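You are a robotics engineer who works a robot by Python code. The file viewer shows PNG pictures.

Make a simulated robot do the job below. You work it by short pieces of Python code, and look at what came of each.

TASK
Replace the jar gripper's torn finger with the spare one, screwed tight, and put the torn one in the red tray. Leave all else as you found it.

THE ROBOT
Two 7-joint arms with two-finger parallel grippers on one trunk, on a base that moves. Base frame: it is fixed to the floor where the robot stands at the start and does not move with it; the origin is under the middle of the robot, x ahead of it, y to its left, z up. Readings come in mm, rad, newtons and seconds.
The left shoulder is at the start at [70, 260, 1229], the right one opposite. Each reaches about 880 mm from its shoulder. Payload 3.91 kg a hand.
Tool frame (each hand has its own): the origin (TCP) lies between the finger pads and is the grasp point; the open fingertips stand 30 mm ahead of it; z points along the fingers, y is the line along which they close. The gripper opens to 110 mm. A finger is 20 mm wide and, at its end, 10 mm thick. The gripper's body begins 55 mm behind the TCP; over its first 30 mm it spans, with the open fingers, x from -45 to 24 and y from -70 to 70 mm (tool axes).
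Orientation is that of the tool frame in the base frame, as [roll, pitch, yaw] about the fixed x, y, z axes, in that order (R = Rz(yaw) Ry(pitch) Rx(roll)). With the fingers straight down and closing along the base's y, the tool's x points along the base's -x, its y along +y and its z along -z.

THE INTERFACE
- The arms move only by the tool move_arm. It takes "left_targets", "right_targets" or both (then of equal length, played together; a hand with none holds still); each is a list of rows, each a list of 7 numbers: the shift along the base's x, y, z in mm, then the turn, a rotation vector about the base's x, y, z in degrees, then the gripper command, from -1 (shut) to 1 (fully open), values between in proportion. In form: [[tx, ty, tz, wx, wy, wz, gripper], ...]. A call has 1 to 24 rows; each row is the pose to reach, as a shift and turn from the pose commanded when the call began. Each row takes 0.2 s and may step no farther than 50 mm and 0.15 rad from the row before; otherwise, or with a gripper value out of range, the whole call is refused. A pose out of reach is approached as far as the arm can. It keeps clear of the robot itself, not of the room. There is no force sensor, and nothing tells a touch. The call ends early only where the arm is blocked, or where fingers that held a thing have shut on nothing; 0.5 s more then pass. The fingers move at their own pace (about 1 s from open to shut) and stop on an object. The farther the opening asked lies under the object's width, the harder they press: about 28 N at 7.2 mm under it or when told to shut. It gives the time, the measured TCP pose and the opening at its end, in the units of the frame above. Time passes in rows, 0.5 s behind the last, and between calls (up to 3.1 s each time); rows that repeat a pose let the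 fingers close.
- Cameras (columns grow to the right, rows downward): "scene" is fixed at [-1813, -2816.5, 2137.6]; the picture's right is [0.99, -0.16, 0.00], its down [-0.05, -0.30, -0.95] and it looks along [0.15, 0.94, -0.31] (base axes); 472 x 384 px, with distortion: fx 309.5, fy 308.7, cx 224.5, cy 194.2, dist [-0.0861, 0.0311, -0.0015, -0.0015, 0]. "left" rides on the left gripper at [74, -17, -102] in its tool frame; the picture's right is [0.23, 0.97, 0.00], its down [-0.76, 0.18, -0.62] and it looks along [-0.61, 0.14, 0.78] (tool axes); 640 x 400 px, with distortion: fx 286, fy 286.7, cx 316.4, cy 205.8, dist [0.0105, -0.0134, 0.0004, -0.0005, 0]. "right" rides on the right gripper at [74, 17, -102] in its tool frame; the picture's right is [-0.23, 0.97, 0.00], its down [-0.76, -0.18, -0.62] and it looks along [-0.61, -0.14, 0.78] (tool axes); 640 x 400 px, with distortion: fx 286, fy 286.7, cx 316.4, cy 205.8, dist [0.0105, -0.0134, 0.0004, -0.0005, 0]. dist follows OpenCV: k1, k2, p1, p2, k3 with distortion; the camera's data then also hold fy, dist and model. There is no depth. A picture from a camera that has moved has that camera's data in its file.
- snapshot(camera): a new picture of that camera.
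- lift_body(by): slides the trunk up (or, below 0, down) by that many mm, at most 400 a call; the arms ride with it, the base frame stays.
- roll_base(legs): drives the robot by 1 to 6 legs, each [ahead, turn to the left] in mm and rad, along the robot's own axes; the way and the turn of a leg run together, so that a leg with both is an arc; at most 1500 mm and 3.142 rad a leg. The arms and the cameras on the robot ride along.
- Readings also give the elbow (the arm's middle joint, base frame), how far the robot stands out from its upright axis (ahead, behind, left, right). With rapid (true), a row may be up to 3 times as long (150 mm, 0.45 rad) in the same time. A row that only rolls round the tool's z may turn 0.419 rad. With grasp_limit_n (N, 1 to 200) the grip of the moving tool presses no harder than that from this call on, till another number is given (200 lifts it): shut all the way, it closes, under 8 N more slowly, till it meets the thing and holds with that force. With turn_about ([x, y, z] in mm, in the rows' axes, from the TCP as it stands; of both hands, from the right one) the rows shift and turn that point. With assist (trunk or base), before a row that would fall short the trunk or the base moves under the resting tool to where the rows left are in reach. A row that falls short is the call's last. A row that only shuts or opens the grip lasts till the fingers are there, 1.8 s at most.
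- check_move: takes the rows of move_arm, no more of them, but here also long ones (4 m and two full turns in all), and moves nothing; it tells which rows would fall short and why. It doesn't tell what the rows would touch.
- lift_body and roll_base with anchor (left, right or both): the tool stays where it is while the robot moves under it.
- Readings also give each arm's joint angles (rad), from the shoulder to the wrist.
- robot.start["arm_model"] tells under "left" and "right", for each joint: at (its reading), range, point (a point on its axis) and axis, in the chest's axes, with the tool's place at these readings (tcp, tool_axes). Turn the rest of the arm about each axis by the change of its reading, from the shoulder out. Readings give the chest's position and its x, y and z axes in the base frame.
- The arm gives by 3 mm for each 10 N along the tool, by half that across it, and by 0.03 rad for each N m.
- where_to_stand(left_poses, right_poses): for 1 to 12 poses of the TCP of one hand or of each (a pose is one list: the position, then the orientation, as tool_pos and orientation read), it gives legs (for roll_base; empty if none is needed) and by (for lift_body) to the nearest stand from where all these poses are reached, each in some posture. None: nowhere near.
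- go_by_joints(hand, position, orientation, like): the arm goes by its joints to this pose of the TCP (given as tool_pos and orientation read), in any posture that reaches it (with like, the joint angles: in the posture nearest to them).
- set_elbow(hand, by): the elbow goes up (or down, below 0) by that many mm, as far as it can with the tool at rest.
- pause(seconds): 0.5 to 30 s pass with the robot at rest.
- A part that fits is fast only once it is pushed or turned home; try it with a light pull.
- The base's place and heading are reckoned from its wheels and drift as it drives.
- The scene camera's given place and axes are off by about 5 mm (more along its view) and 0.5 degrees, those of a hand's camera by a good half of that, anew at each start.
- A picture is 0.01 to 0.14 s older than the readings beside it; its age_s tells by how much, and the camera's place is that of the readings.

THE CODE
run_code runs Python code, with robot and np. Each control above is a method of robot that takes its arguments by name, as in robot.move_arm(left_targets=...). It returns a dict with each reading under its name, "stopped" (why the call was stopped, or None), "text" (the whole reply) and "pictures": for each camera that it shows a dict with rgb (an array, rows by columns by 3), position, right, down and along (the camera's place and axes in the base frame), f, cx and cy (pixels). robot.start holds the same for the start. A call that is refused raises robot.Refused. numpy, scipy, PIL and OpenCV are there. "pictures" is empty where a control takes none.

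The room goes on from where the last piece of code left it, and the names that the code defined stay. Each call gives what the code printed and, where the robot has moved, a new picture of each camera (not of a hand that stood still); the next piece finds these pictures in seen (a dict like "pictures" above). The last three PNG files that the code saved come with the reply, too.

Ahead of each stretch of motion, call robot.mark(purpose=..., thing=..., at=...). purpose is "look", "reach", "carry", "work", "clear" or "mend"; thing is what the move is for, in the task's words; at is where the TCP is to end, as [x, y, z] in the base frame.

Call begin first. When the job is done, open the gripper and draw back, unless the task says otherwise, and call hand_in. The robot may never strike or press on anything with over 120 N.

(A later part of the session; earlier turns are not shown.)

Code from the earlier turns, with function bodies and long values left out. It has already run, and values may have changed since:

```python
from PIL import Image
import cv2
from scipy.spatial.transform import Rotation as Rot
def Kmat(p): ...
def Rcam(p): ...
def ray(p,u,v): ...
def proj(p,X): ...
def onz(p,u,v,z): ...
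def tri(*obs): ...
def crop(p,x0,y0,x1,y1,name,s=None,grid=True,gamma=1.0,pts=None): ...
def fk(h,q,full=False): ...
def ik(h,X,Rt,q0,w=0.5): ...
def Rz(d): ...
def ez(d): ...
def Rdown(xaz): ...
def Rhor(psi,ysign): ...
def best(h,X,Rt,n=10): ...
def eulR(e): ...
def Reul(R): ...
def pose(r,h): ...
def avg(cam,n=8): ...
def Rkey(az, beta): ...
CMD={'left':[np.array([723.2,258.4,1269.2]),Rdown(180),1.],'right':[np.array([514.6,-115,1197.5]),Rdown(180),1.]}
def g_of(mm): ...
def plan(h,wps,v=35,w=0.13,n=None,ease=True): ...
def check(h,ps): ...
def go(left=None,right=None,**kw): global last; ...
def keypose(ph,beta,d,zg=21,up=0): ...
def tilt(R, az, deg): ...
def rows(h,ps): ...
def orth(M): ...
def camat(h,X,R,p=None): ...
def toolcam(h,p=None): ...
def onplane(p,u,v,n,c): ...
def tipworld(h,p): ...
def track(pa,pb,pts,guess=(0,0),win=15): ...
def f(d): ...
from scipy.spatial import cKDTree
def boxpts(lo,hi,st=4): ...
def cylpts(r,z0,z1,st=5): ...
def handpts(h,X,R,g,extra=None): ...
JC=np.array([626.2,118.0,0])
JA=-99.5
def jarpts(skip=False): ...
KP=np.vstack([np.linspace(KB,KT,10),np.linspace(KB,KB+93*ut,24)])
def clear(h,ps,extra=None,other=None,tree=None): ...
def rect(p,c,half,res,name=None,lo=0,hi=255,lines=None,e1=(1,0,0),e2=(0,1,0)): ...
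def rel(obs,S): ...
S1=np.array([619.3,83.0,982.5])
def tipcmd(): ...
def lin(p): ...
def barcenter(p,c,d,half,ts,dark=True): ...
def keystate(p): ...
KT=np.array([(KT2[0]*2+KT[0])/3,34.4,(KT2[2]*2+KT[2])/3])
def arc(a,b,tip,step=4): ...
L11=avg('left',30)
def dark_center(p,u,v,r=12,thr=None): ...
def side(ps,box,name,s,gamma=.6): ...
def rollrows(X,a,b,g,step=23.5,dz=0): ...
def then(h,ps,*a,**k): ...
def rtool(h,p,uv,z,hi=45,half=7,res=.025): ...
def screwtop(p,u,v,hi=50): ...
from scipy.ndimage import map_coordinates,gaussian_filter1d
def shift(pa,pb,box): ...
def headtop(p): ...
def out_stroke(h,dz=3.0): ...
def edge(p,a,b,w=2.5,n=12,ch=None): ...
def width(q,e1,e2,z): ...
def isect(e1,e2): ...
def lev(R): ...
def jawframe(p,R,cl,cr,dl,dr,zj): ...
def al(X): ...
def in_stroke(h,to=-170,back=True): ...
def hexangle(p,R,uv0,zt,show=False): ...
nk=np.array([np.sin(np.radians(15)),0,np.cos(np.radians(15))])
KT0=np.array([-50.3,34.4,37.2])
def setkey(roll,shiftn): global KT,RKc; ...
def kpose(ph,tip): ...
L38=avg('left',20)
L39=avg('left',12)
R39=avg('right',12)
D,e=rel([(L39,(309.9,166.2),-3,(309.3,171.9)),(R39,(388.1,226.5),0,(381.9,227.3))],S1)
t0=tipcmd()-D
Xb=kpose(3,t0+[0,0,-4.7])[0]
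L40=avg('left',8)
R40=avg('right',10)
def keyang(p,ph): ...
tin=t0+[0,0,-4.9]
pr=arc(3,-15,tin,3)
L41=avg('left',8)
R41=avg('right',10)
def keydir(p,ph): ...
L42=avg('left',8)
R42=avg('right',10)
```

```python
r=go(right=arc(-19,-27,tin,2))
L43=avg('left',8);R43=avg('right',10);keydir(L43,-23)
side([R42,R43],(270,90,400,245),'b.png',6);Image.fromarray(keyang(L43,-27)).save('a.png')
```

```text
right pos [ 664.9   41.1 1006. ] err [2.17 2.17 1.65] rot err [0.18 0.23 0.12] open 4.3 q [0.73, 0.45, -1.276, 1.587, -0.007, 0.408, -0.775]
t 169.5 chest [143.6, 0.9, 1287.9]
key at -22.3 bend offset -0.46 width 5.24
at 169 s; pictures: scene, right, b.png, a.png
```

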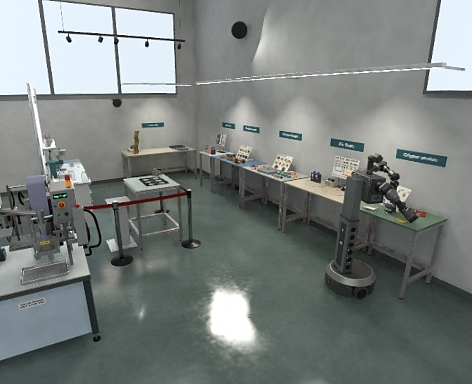

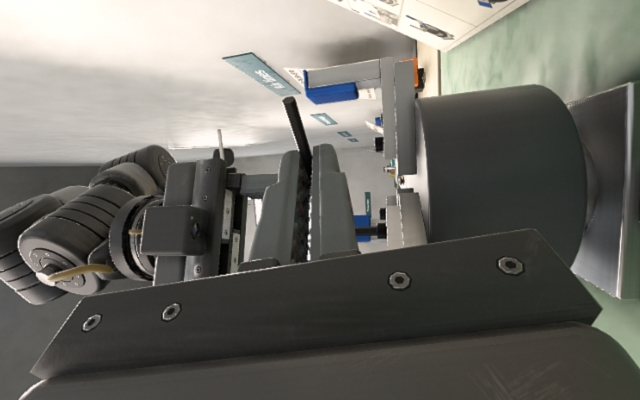

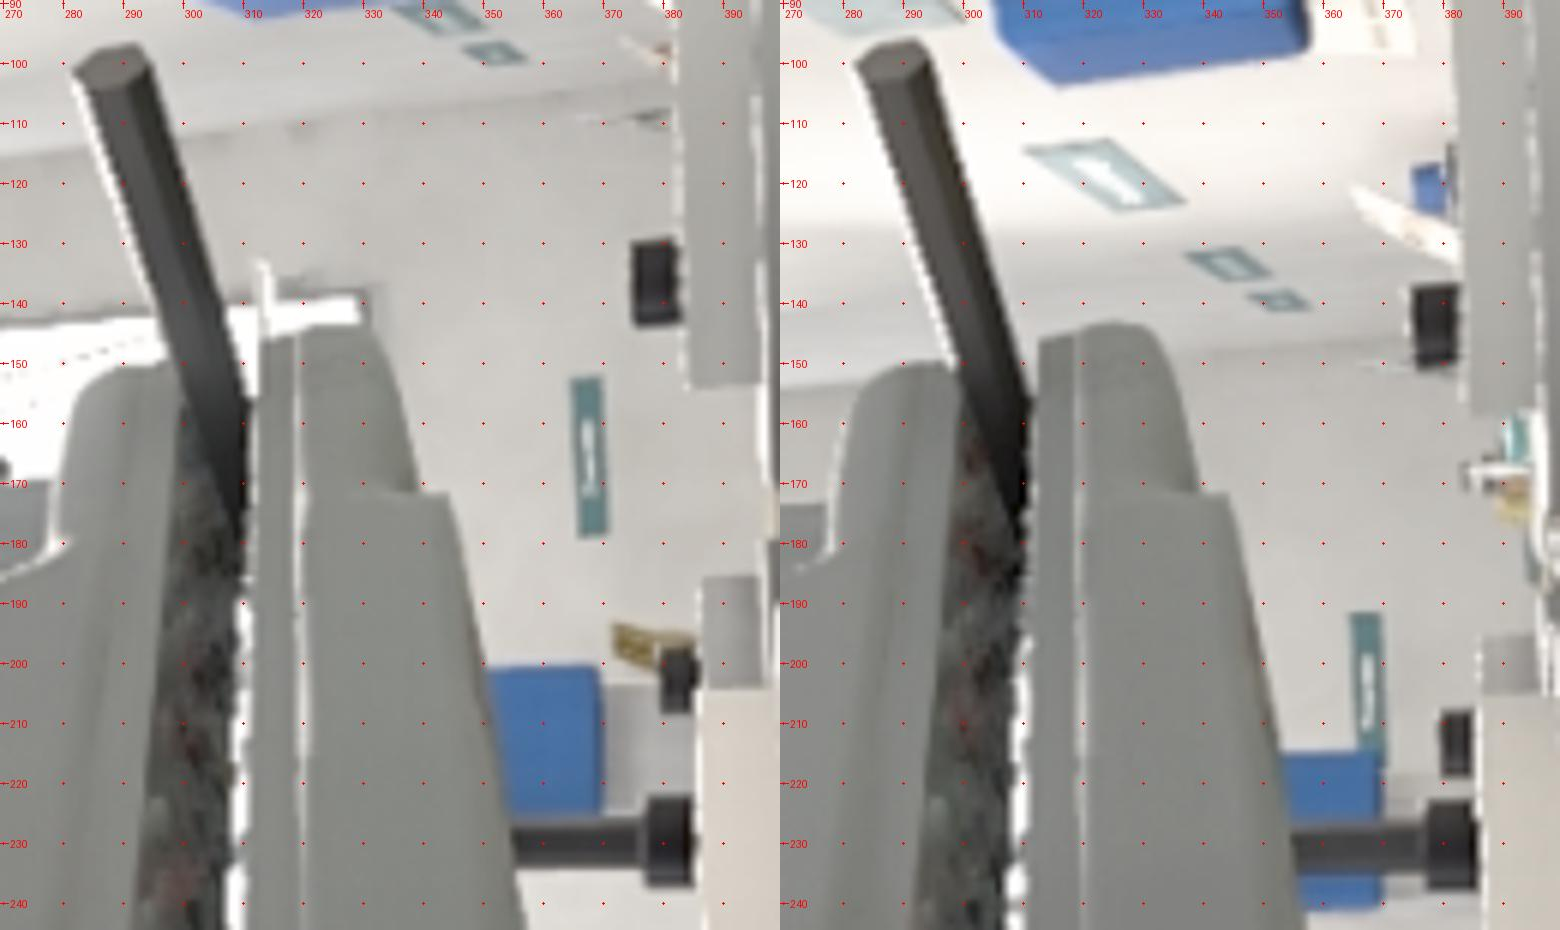

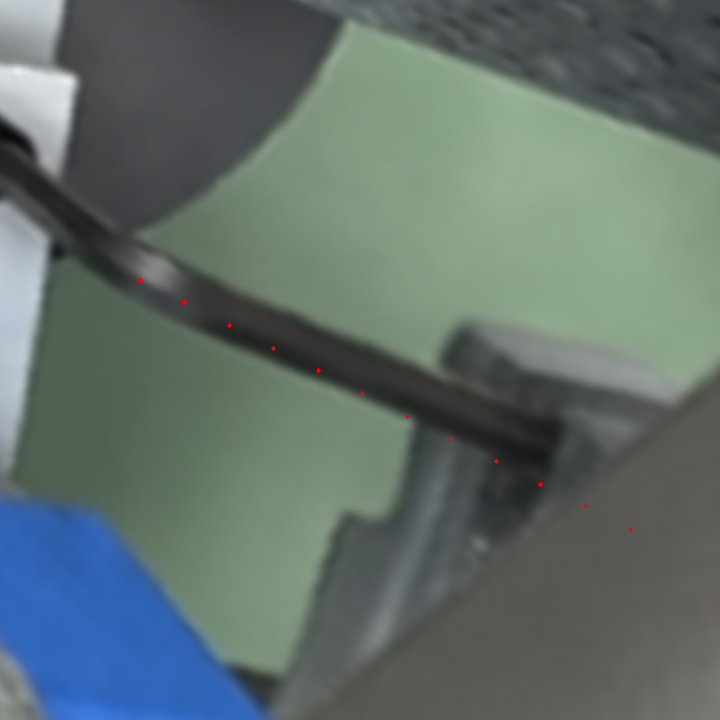

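```python
r=go(right=arc(-27,-35,tin,2))
L44=avg('left',8);R44=avg('right',10);keydir(L44,-28)
side([R43,R44],(270,90,400,245),'b.png',6);Image.fromarray(keyang(L44,-35)).save('a.png')
```

```text
right pos [ 657.7   35.7 1006. ] err [1.72 2.19 1.65] rot err [ 0.23  0.26 -0.36] open 4.3 q [0.648, 0.468, -1.251, 1.693, 0.086, 0.237, -0.838]
t 170.6 chest [143.7, 0.8, 1287.9]
key at -28.8 bend offset -0.44 width 5.03
at 171 s; pictures: scene, right, b.png, a.png
```

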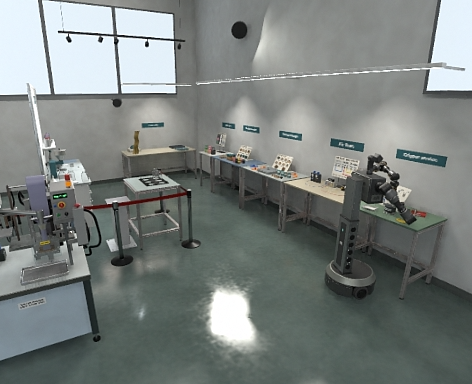

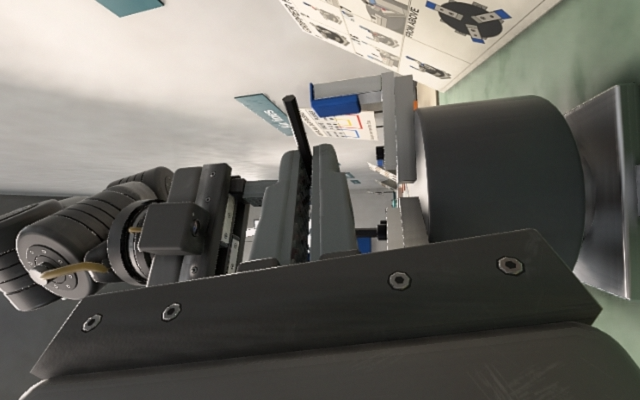

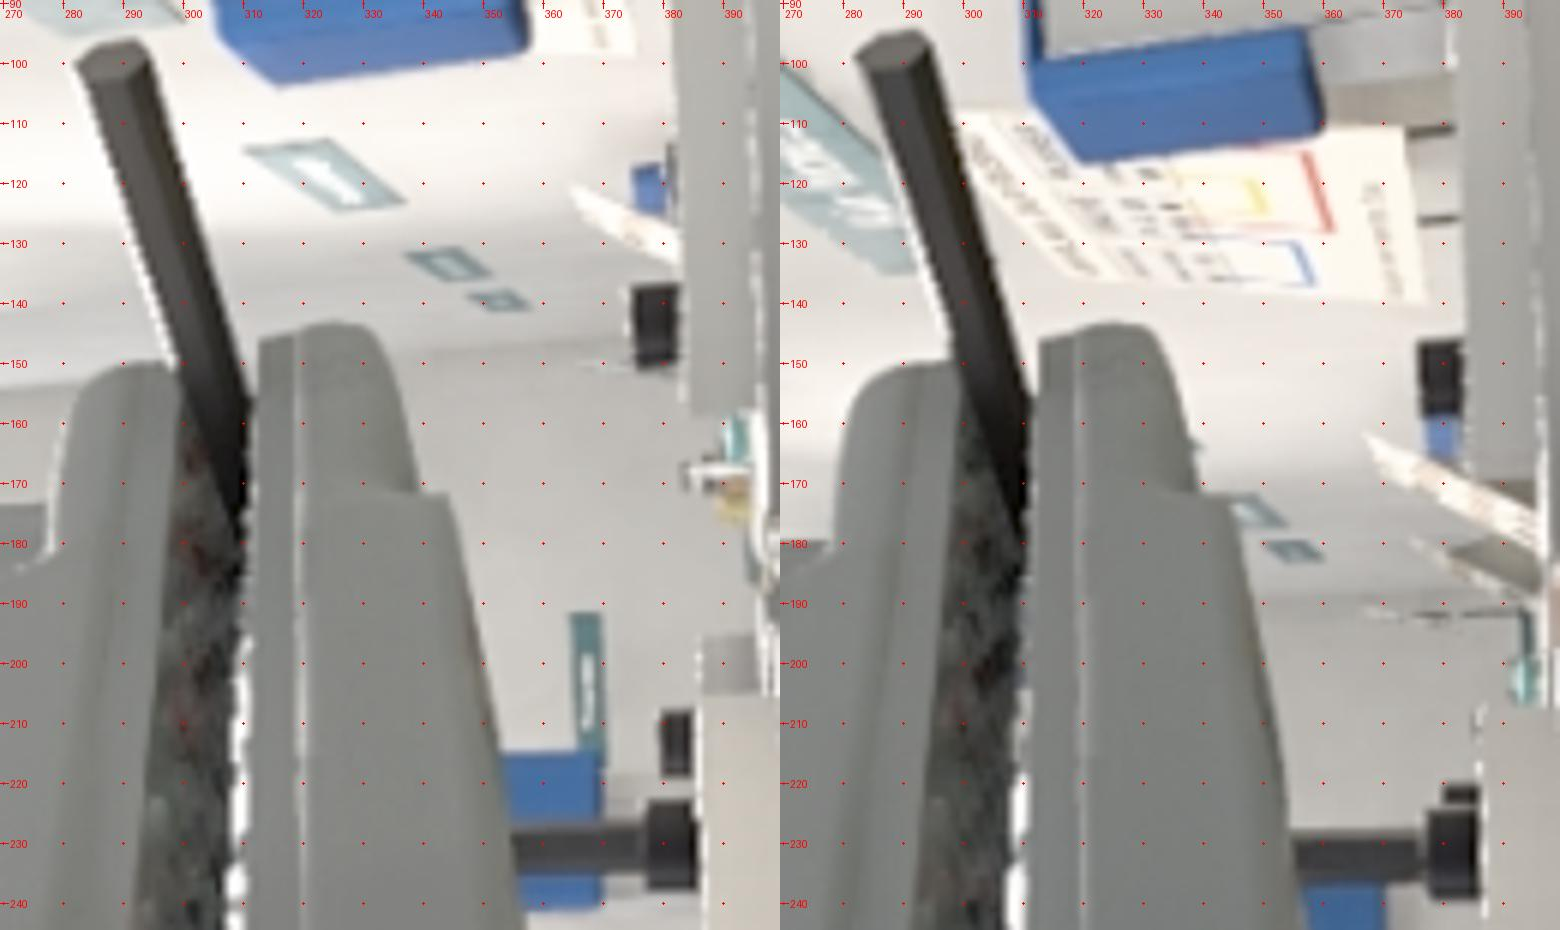

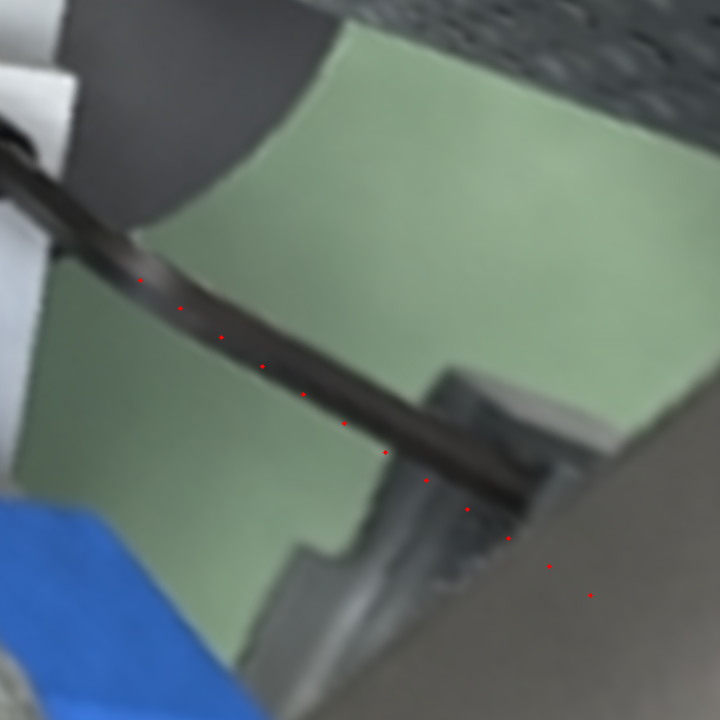

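```python
UP=cKDTree(np.vstack([boxpts([74,-11,973],[88,11,1020],2),boxpts([70,-13,985],[74,13,1023],2),boxpts([70,-13,1019],[88,13,1023],2)])@Rz(JA).T+JC+[0,1.5,1])
print([(ph,round(UP.query(handpts('right',*kpose(ph,tin+[2,2,1.5]),-1))[0].min(),1)) for ph in (-40,-44,-48,-52,-55,-58)])
r=go(right=arc(-35,-45,tin,2))
L45=avg('left',8);R45=avg('right',10);keydir(L45,-36)
side([R44,R45],(270,85,400,245),'b.png',6);Image.fromarray(keyang(L45,-45)).save('a.png')
```

```text
[(-40, np.float64(14.7)), (-44, np.float64(11.3)), (-48, np.float64(8.0)), (-52, np.float64(5.0)), (-55, np.float64(2.8)), (-58, np.float64(1.5))]
right pos [ 649.3   30.2 1007.6] err [2.71 2.06 3.25] rot err [ 0.3   0.27 -0.21] open 4.3 q [0.559, 0.468, -1.25, 1.796, 0.225, 0.063, -0.939]
t 172.1 chest [145.4, 1.5, 1288.9]
key at -37.6 bend offset -0.67 width 4.74
at 172 s; pictures: scene, right, b.png, a.png
```

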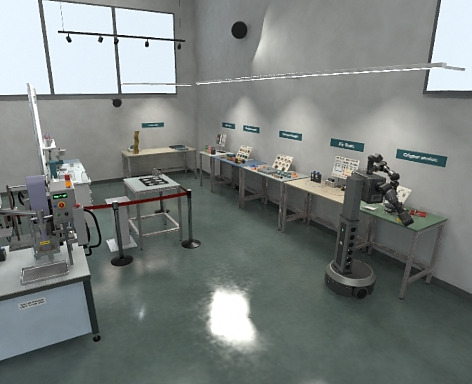

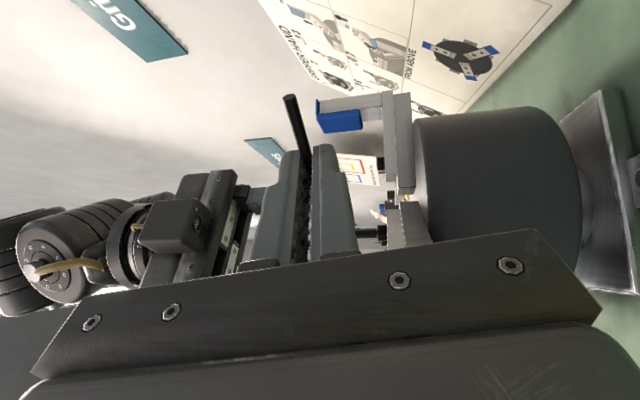

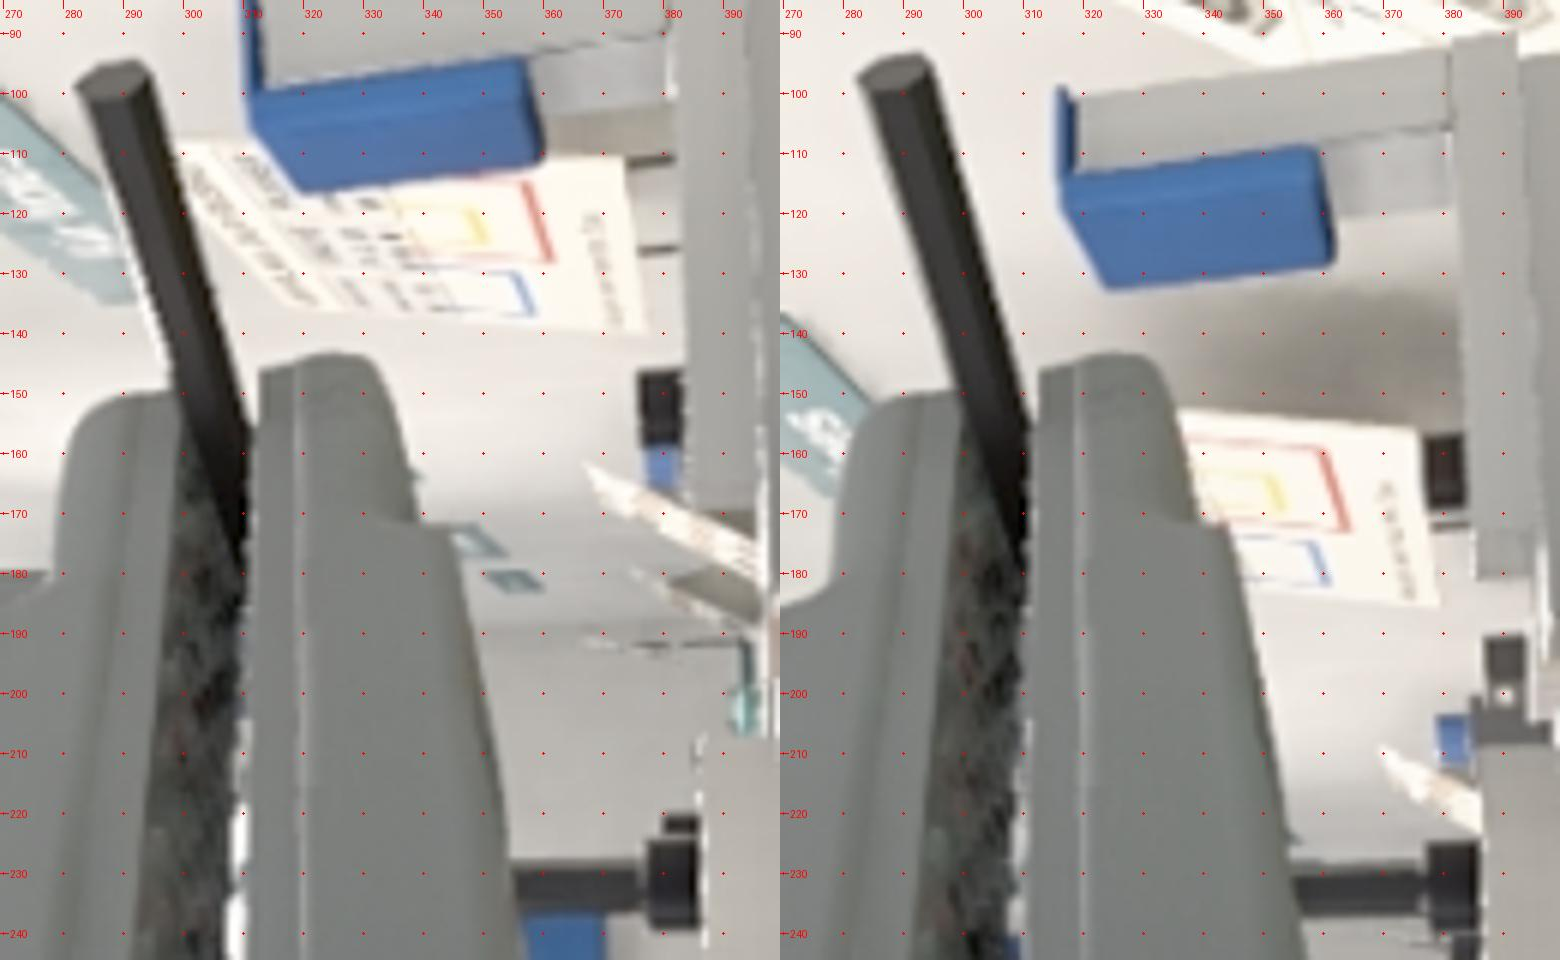

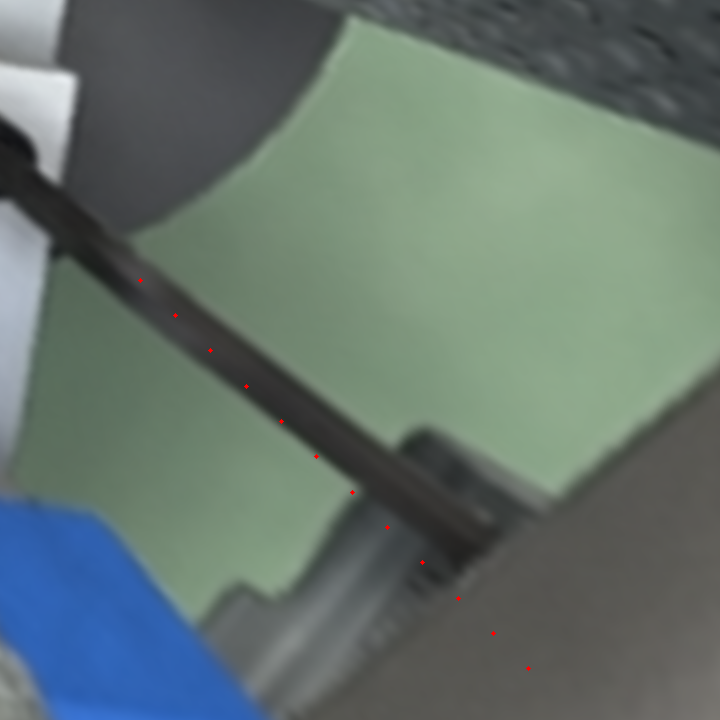

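```python
pr=[(*kpose(ph,tin-l*ez(ph+95)+[0,0,.7]),-1) for ph,l in [(-46,.8),(-47.5,1.3),(-49,1.6),(-50,1.8)]]
r=go(right=pr)
L46=avg('left',8);R46=avg('right',10);keydir(L46,-41)
side([R45,R46],(270,85,400,245),'b.png',6);Image.fromarray(keyang(L46,-50)).save('a.png')
```

```text
right pos [ 644.3   27.5 1007.5] err [3.99 2.68 2.45] rot err [ 0.23  0.3  -0.38] open 4.3 q [0.503, 0.456, -1.239, 1.843, 0.297, -0.019, -1.014]
t 173.5 chest [145.8, 1.6, 1288.9]
key at -43.0 bend offset -0.63 width 5.08
at 173 s; pictures: scene, right, b.png, a.png
```

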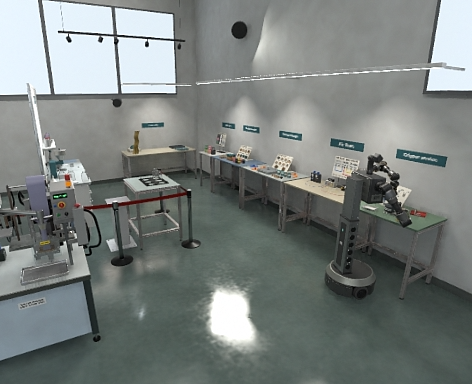

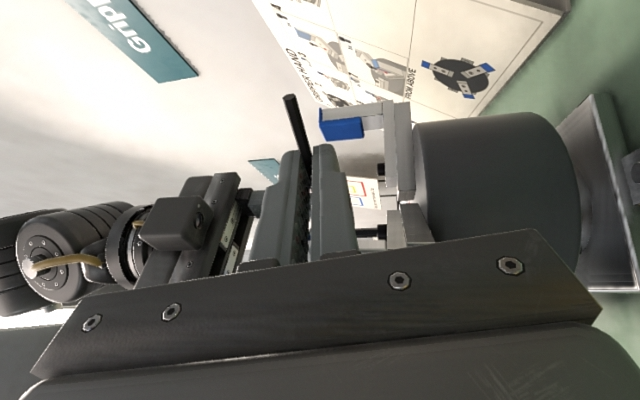

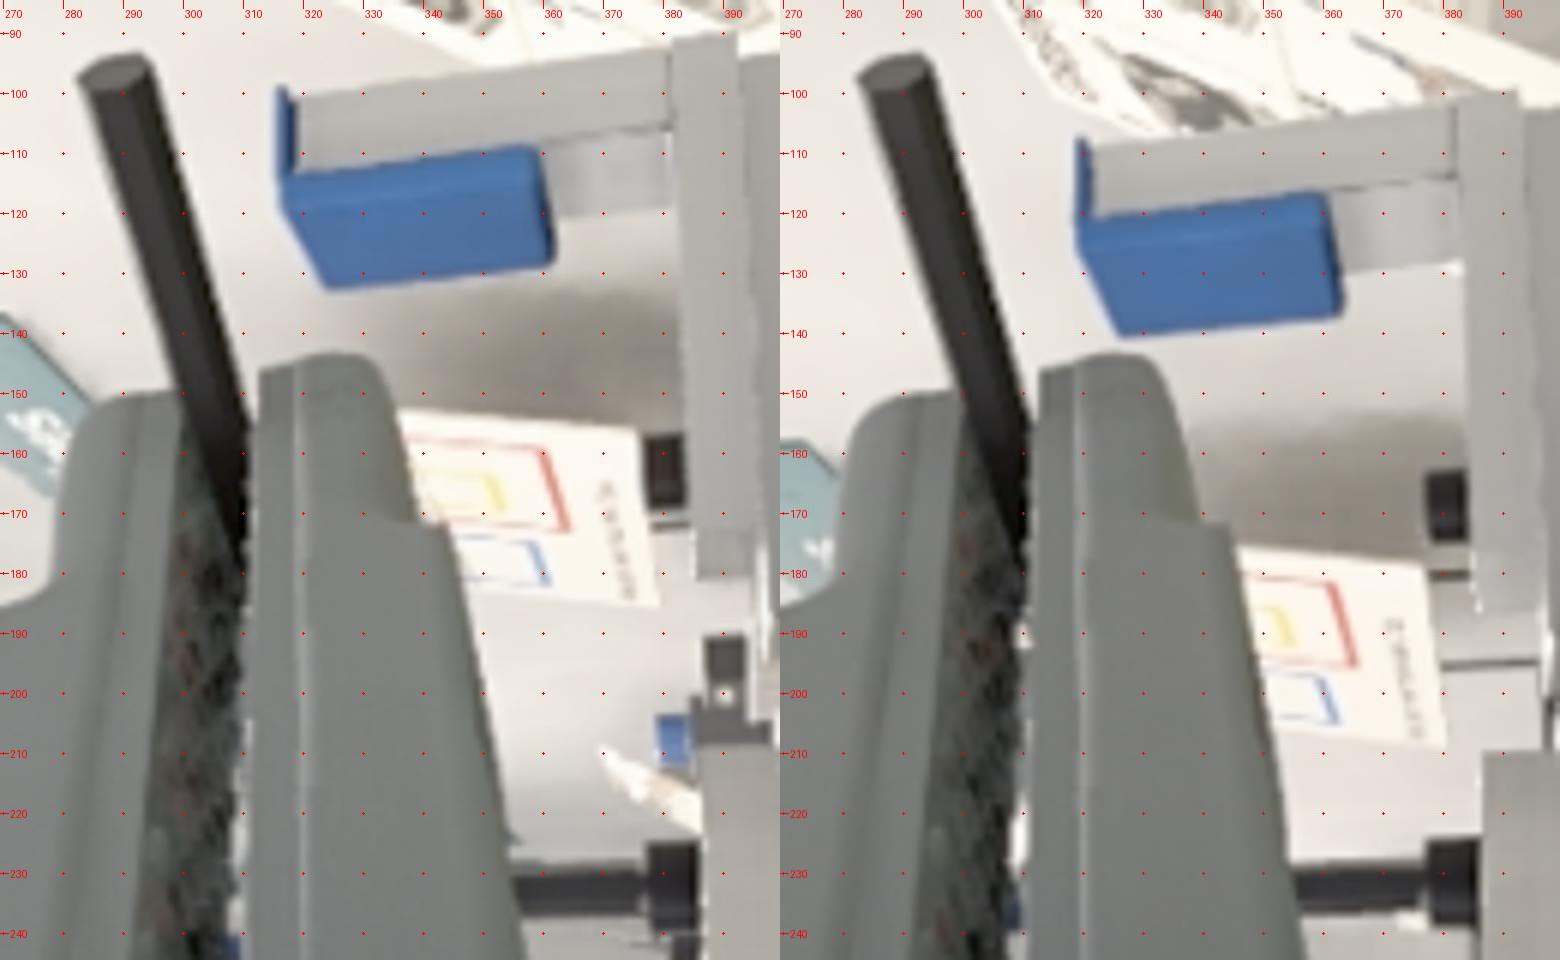

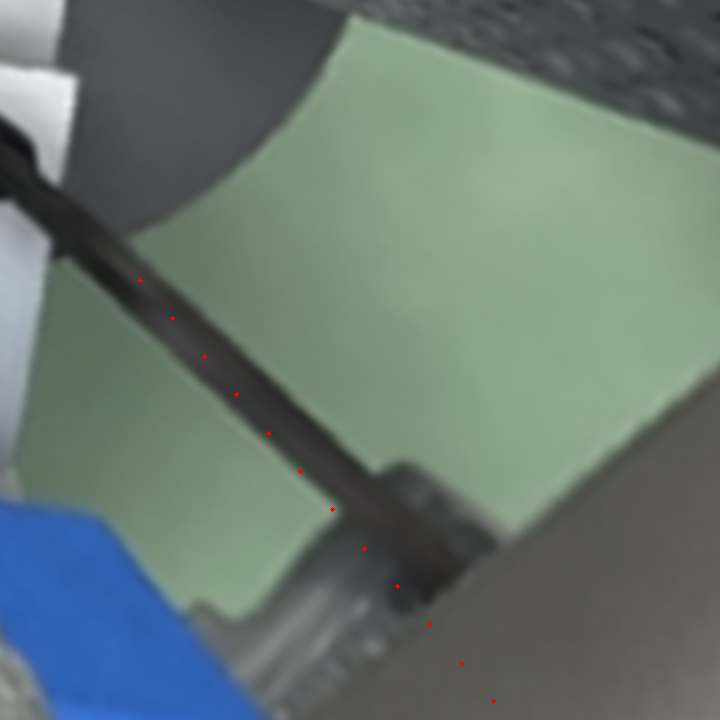

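```python
BETA=9.
def setkey(roll,shiftn):
    global KT,RKc
    n2=np.array([np.sin(np.radians(BETA)),0,np.cos(np.radians(BETA))])
    KT=KT0-shiftn*nk;RKc=Rot.from_rotvec(np.cross([0,1,0],-n2)*roll,degrees=True).as_matrix()
def kpose(ph,tip):
    R=Rhor(ph+90+BETA,-1)@RKc.T;return np.array(tip)-R@KT,R
setkey(9.2,10.4)
t2=t0+[.3,-.7,0]
pr=[(*kpose(-43.5,t2+[0,0,z]),-1) for z in (-3.5,-1.5,2,6)]+[(*kpose(ph,t0+[0,0,8]),-1) for ph in np.linspace(-40,15,9)]+[(*kpose(18,t0+[0,0,z]),-1) for z in (8,7)]
clear('right',pr,KP)
robot.mark(purpose='work',thing='hex key, set one flat back',at=list(map(float,pr[-1][0])))
r=go(right=pr)
L47=avg('left',30);R47=avg('right',10)
crop(R47,350,195,430,245,'b.png',s=14,gamma=.6);crop(L47,285,145,335,205,'a.png',s=16,gamma=.5)
sh=shift(L38,L47,(325,60,400,160));print(sh)
Image.fromarray(np.hstack([rect(p,onz(p,*cc,979.5)+[0,0,3],7,.03,hi=60) for p,cc in ((L11,(310.1,165.4)),(L38,(310,166.2)),(L47,sh+(310,166.2)))])).save('c.png')
```

```text
right clearance jar/table/other hand
[[ 4  6  9  9 11 15 15 15 15 15 15 15 15 15 14]
 [57 59 62 66 68 68 68 68 68 68 68 68 68 68 67]
 [24 23 23 22 22 22 23 24 24 23 22 20 18 16 16]]
right pos [ 680.1   80.1 1016.7] err [-1.69  0.74  0.68] rot err [-0.1   0.21 -0.01] open 4.3 q [1.103, 0.103, -1.562, 0.833, -0.288, 1.326, -0.71]
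t 176.7 chest [144.8, 0.0, 1288.7]
[ 0.52 -0.36]
at 177 s; pictures: scene, right, b.png, a.png, c.png
```

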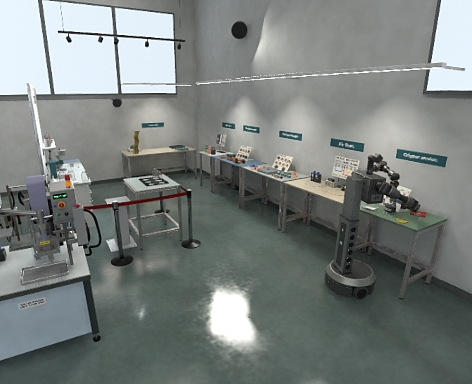

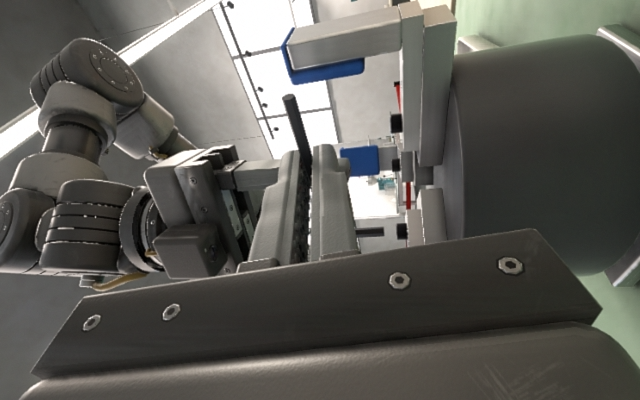

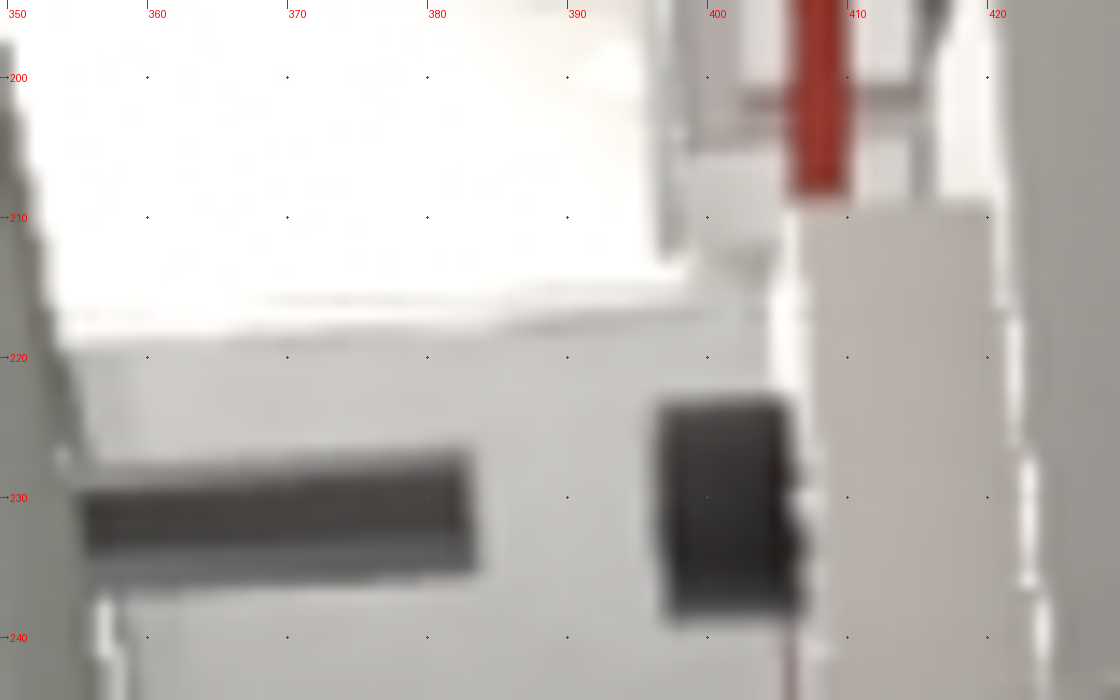

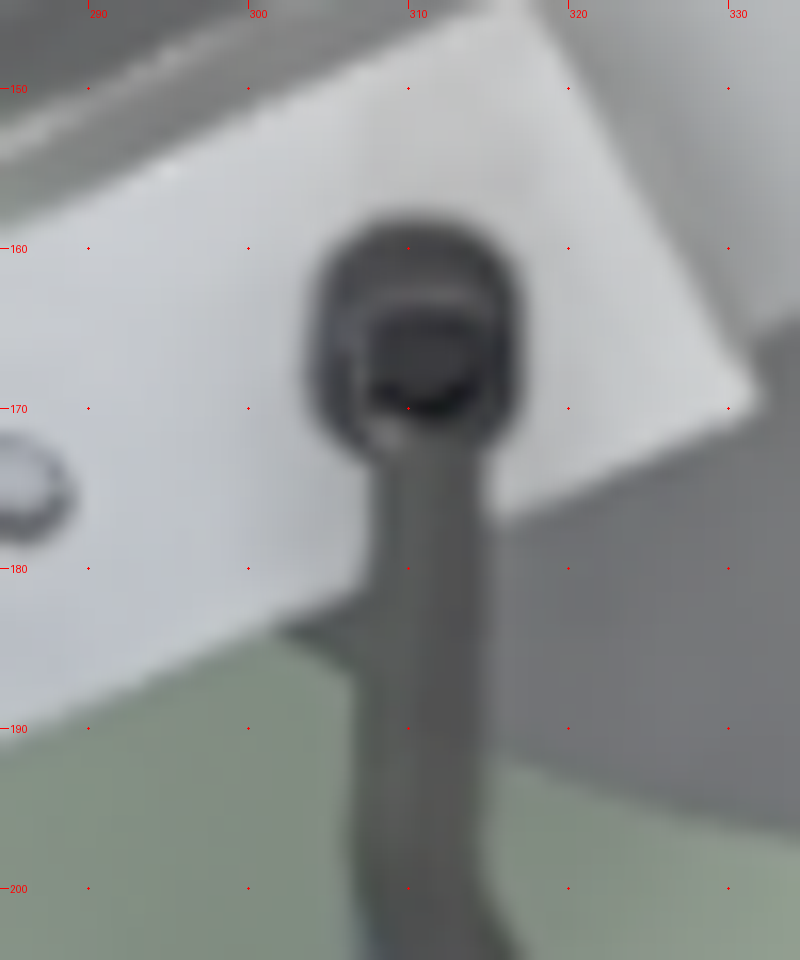

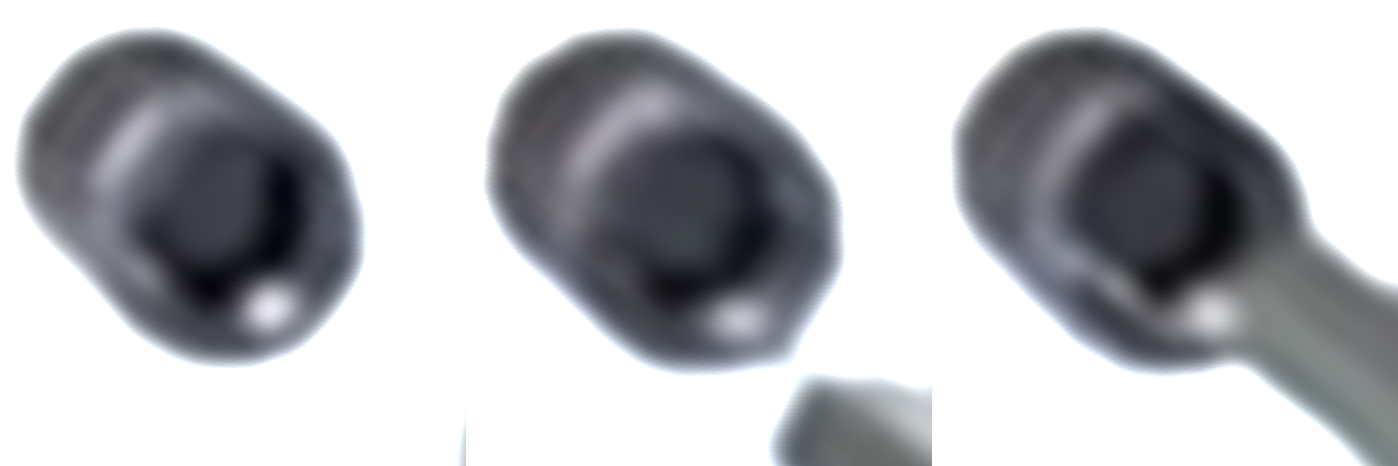

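```python
D,e=rel([(L47,(310.5,165.9),-3,(311.2,175.1)),(R47,(396.6,231.0),0,(383.1,231.0))],S1);print(D,e)
assert np.hypot(*D[:2])<1.5
t3=tipcmd()-D+[-.4,.2,0]
r=go(right=[(*kpose(ph,t3+[0,0,z]),-1) for ph,z in ((19,6),(20.5,4),(20.5,2.5))])
L48=avg('left',8);R48=avg('right',8)
crop(R48,350,205,430,245,'b.png',s=14,gamma=.6);crop(L48,290,150,330,195,'a.png',s=18,gamma=.5)
```

```text
[0.41 0.33 7.94] [-0.21  0.09  0.04 -0.23]
right pos [ 680.7   82.1 1011.3] err [-0.44  0.2   0.72] rot err [-0.08  0.28 -0.16] open 4.3 q [1.112, 0.054, -1.606, 0.738, -0.274, 1.41, -0.709]
t 177.6 chest [144.9, 0.4, 1288.7]
at 178 s; pictures: scene, right, b.png, a.png
```

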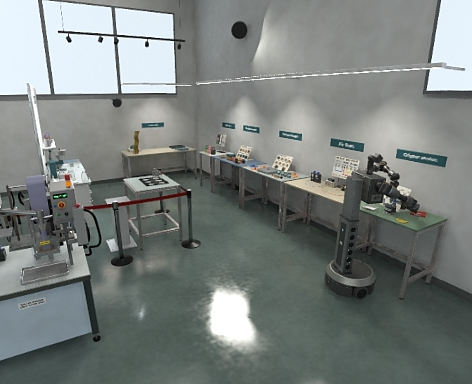

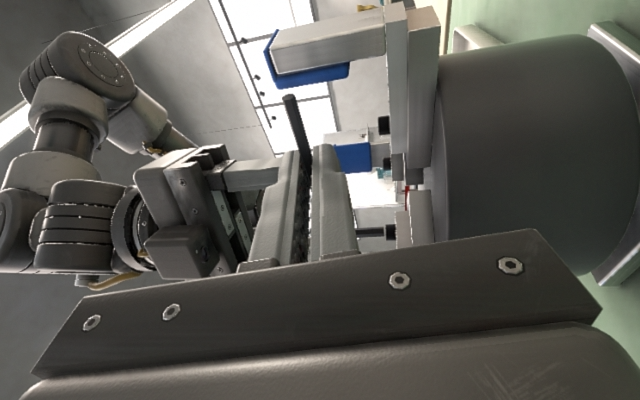

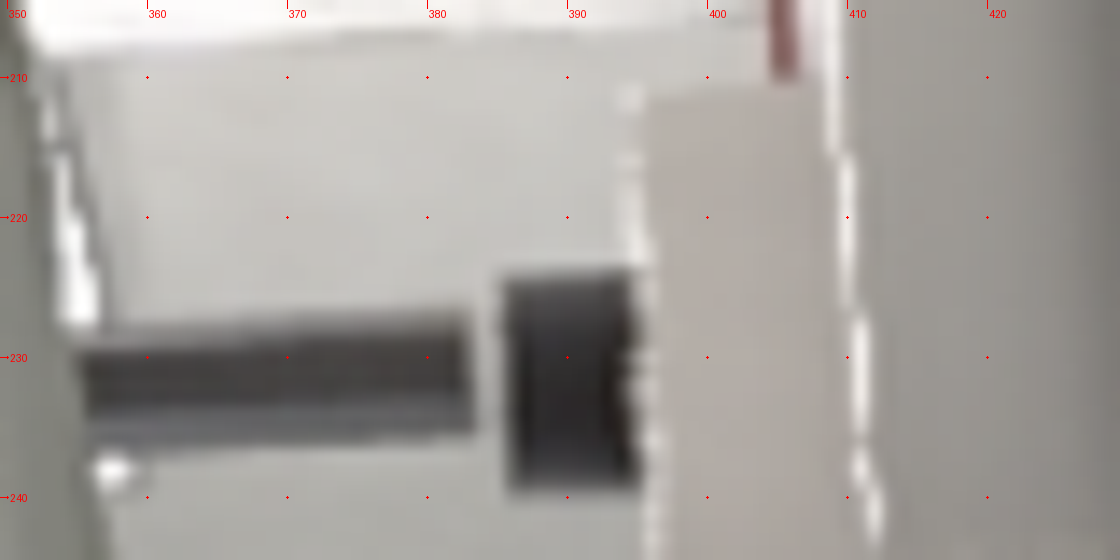

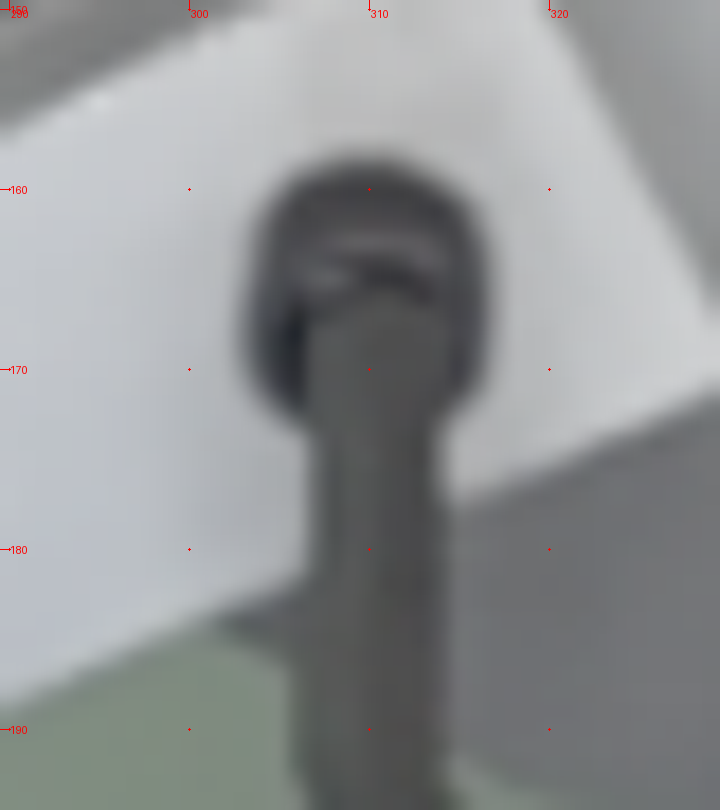

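```python
D,e=rel([(L48,(309.8,166.1),-3,(310.3,169.3)),(R48,(385.4,231.7),0,(383.1,231.0))],S1);print(D,e)
t3=tipcmd()-D
robot.mark(purpose='work',thing='hex key into the screw',at=list(map(float,kpose(20.5,t3+[0,0,-4.6])[0])))
r=go(right=[(*kpose(20.5,t3+[0,0,z]),-1) for z in (0,-1.5,-3,-4.6)])
L49=avg('left',8);R49=avg('right',8);keydir(L49,20.5)
crop(R49,350,205,430,245,'b.png',s=14,gamma=.6)
```

```text
[0.08 0.48 1.34] [ 0.01 -0.   -0.    0.01]
right pos [ 680.2   81.  1006. ] err [-0.86 -0.43  1.36] rot err [ 0.05  0.16 -0.05] open 4.3 q [1.108, 0.044, -1.618, 0.709, -0.265, 1.433, -0.712]
t 178.7 chest [144.9, 0.4, 1288.7]
key at 21.9 bend offset -2.38 width 6.72
at 179 s; pictures: scene, right, b.png
```

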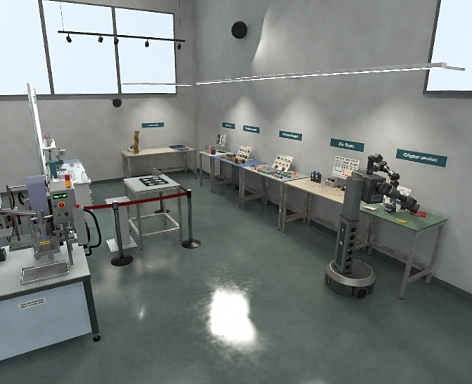

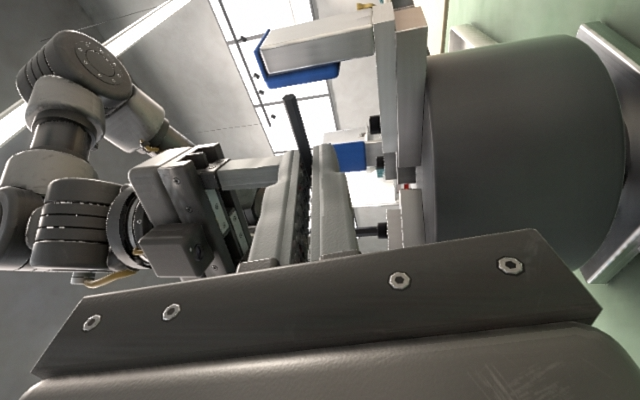

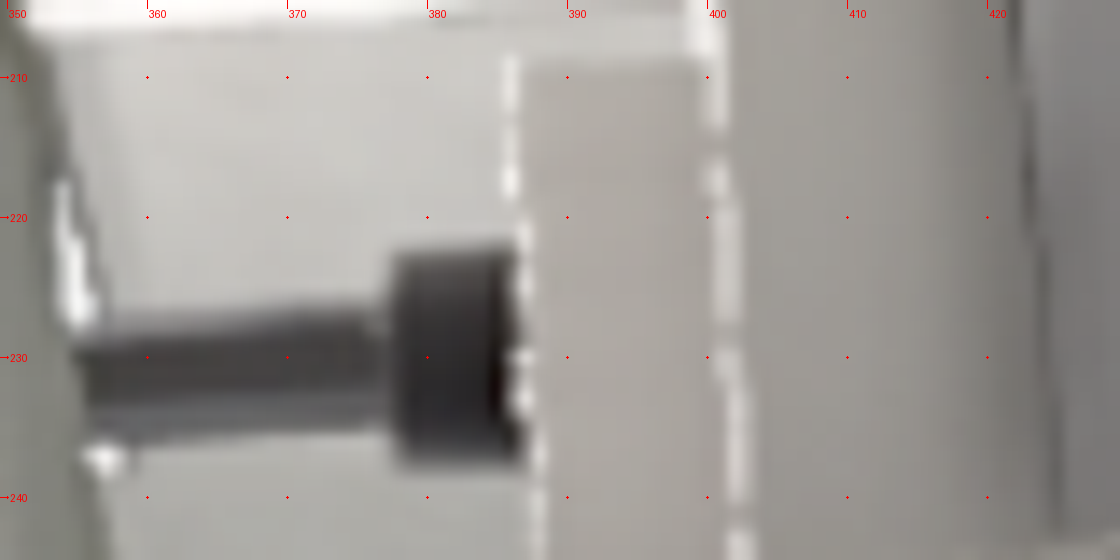

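```python
tin=t3+[0,0,-4.8]
def pull(seq):
    r=go(right=[(*kpose(ph,tin-l*ez(ph+90)),-1) for ph,l in seq]);ph=seq[-1][0]
    err=np.array(r['right_tool_pos'])-CMD['right'][0];print('give along pull',round(err@ez(ph+90),2),'radial',round(err@ez(ph),2))
    Lp=avg('left',8);Rp=avg('right',8);keydir(Lp,ph+2);return Lp,Rp
robot.mark(purpose='work',thing='screw',at=list(map(float,kpose(13,tin)[0])))
L50,R50=pull([(18.5,0),(16.5,.3),(15.5,1.5),(15,3),(14,4.2),(13,5)])
side([R49,R50],(270,85,400,245),'b.png',6)
```

```text
right pos [ 678.9   77.3 1007. ] err [-2.44  8.73  2.56] rot err [0.11 0.05 0.29] open 4.3 q [1.052, 0.161, -1.511, 0.929, -0.274, 1.213, -0.726]
t 180.2 chest [144.6, 1.2, 1288.3]
give along pull 9.05 radial -0.41
key at 17.1 bend offset -1.26 width 6.55
at 180 s; pictures: scene, right, b.png
```

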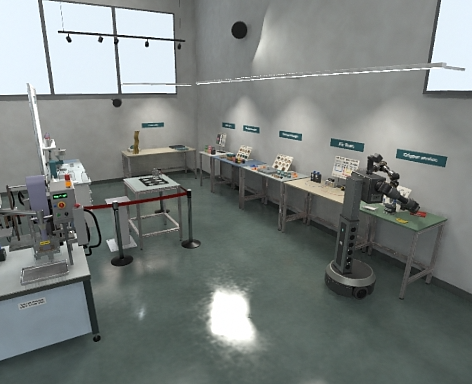

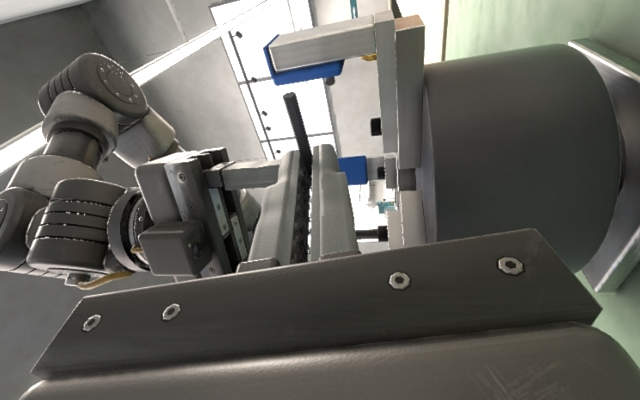

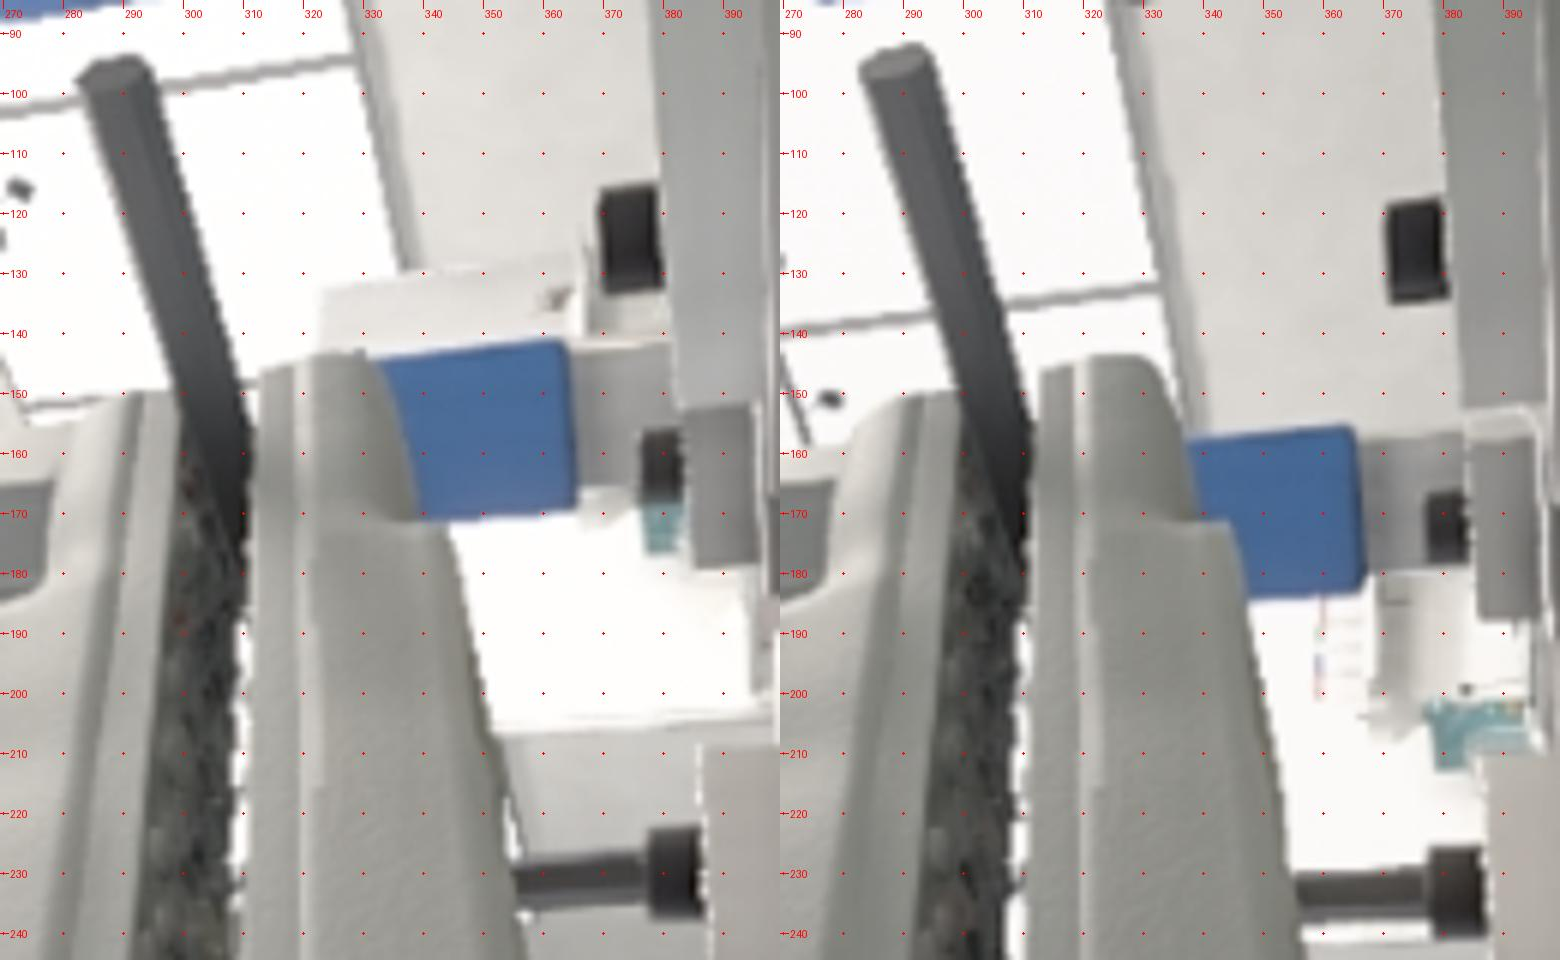

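```python
for name,q,ph,e in [('before',[0.503,0.456,-1.239,1.843,0.297,-0.019,-1.014],-44,4.8),('now',[1.052,0.161,-1.511,0.929,-0.274,1.213,-0.726],16,9.05),('start',robot.start['right_joint angles'],None,0)]:
    x,R,p,a=fk('right',q,True);xg=x+R[:,2]*25;J=np.cross(a,xg-p).T
    for K in ([1000,1000,1000,1000,1000,1000,1000],[1200,1200,800,800,300,300,33]):
        C=J@np.diag(1/np.array(K,float))@J.T/1000
        if ph is None: print(name,np.diag(C).round(3));continue
        B=np.array([ez(ph+90),ez(ph)]);F=np.linalg.solve(B@C@B.T,[e,0]);dq=np.diag(1/np.array(K,float))@J.T@(B.T@F)/1000
        print(name,K[4],'force',F,'rot',np.degrees(a.T@dq))
Image.fromarray(keyang(L50,16)).save('a.png')
```

```text
before 1000 force [45.36 -1.11] rot [ 0.39 -0.45 -0.06]
before 300 force [49.69 -3.8 ] rot [ 0.16 -0.22 -0.14]
now 1000 force [30.72 22.05] rot [ 0.51 -0.35  0.47]
now 300 force [29.93 14.36] rot [ 0.29 -0.36  0.2 ]
start [0.11 0.19 0.16]
start [0.23 0.35 0.16]
at 180 s; pictures: a.png
```

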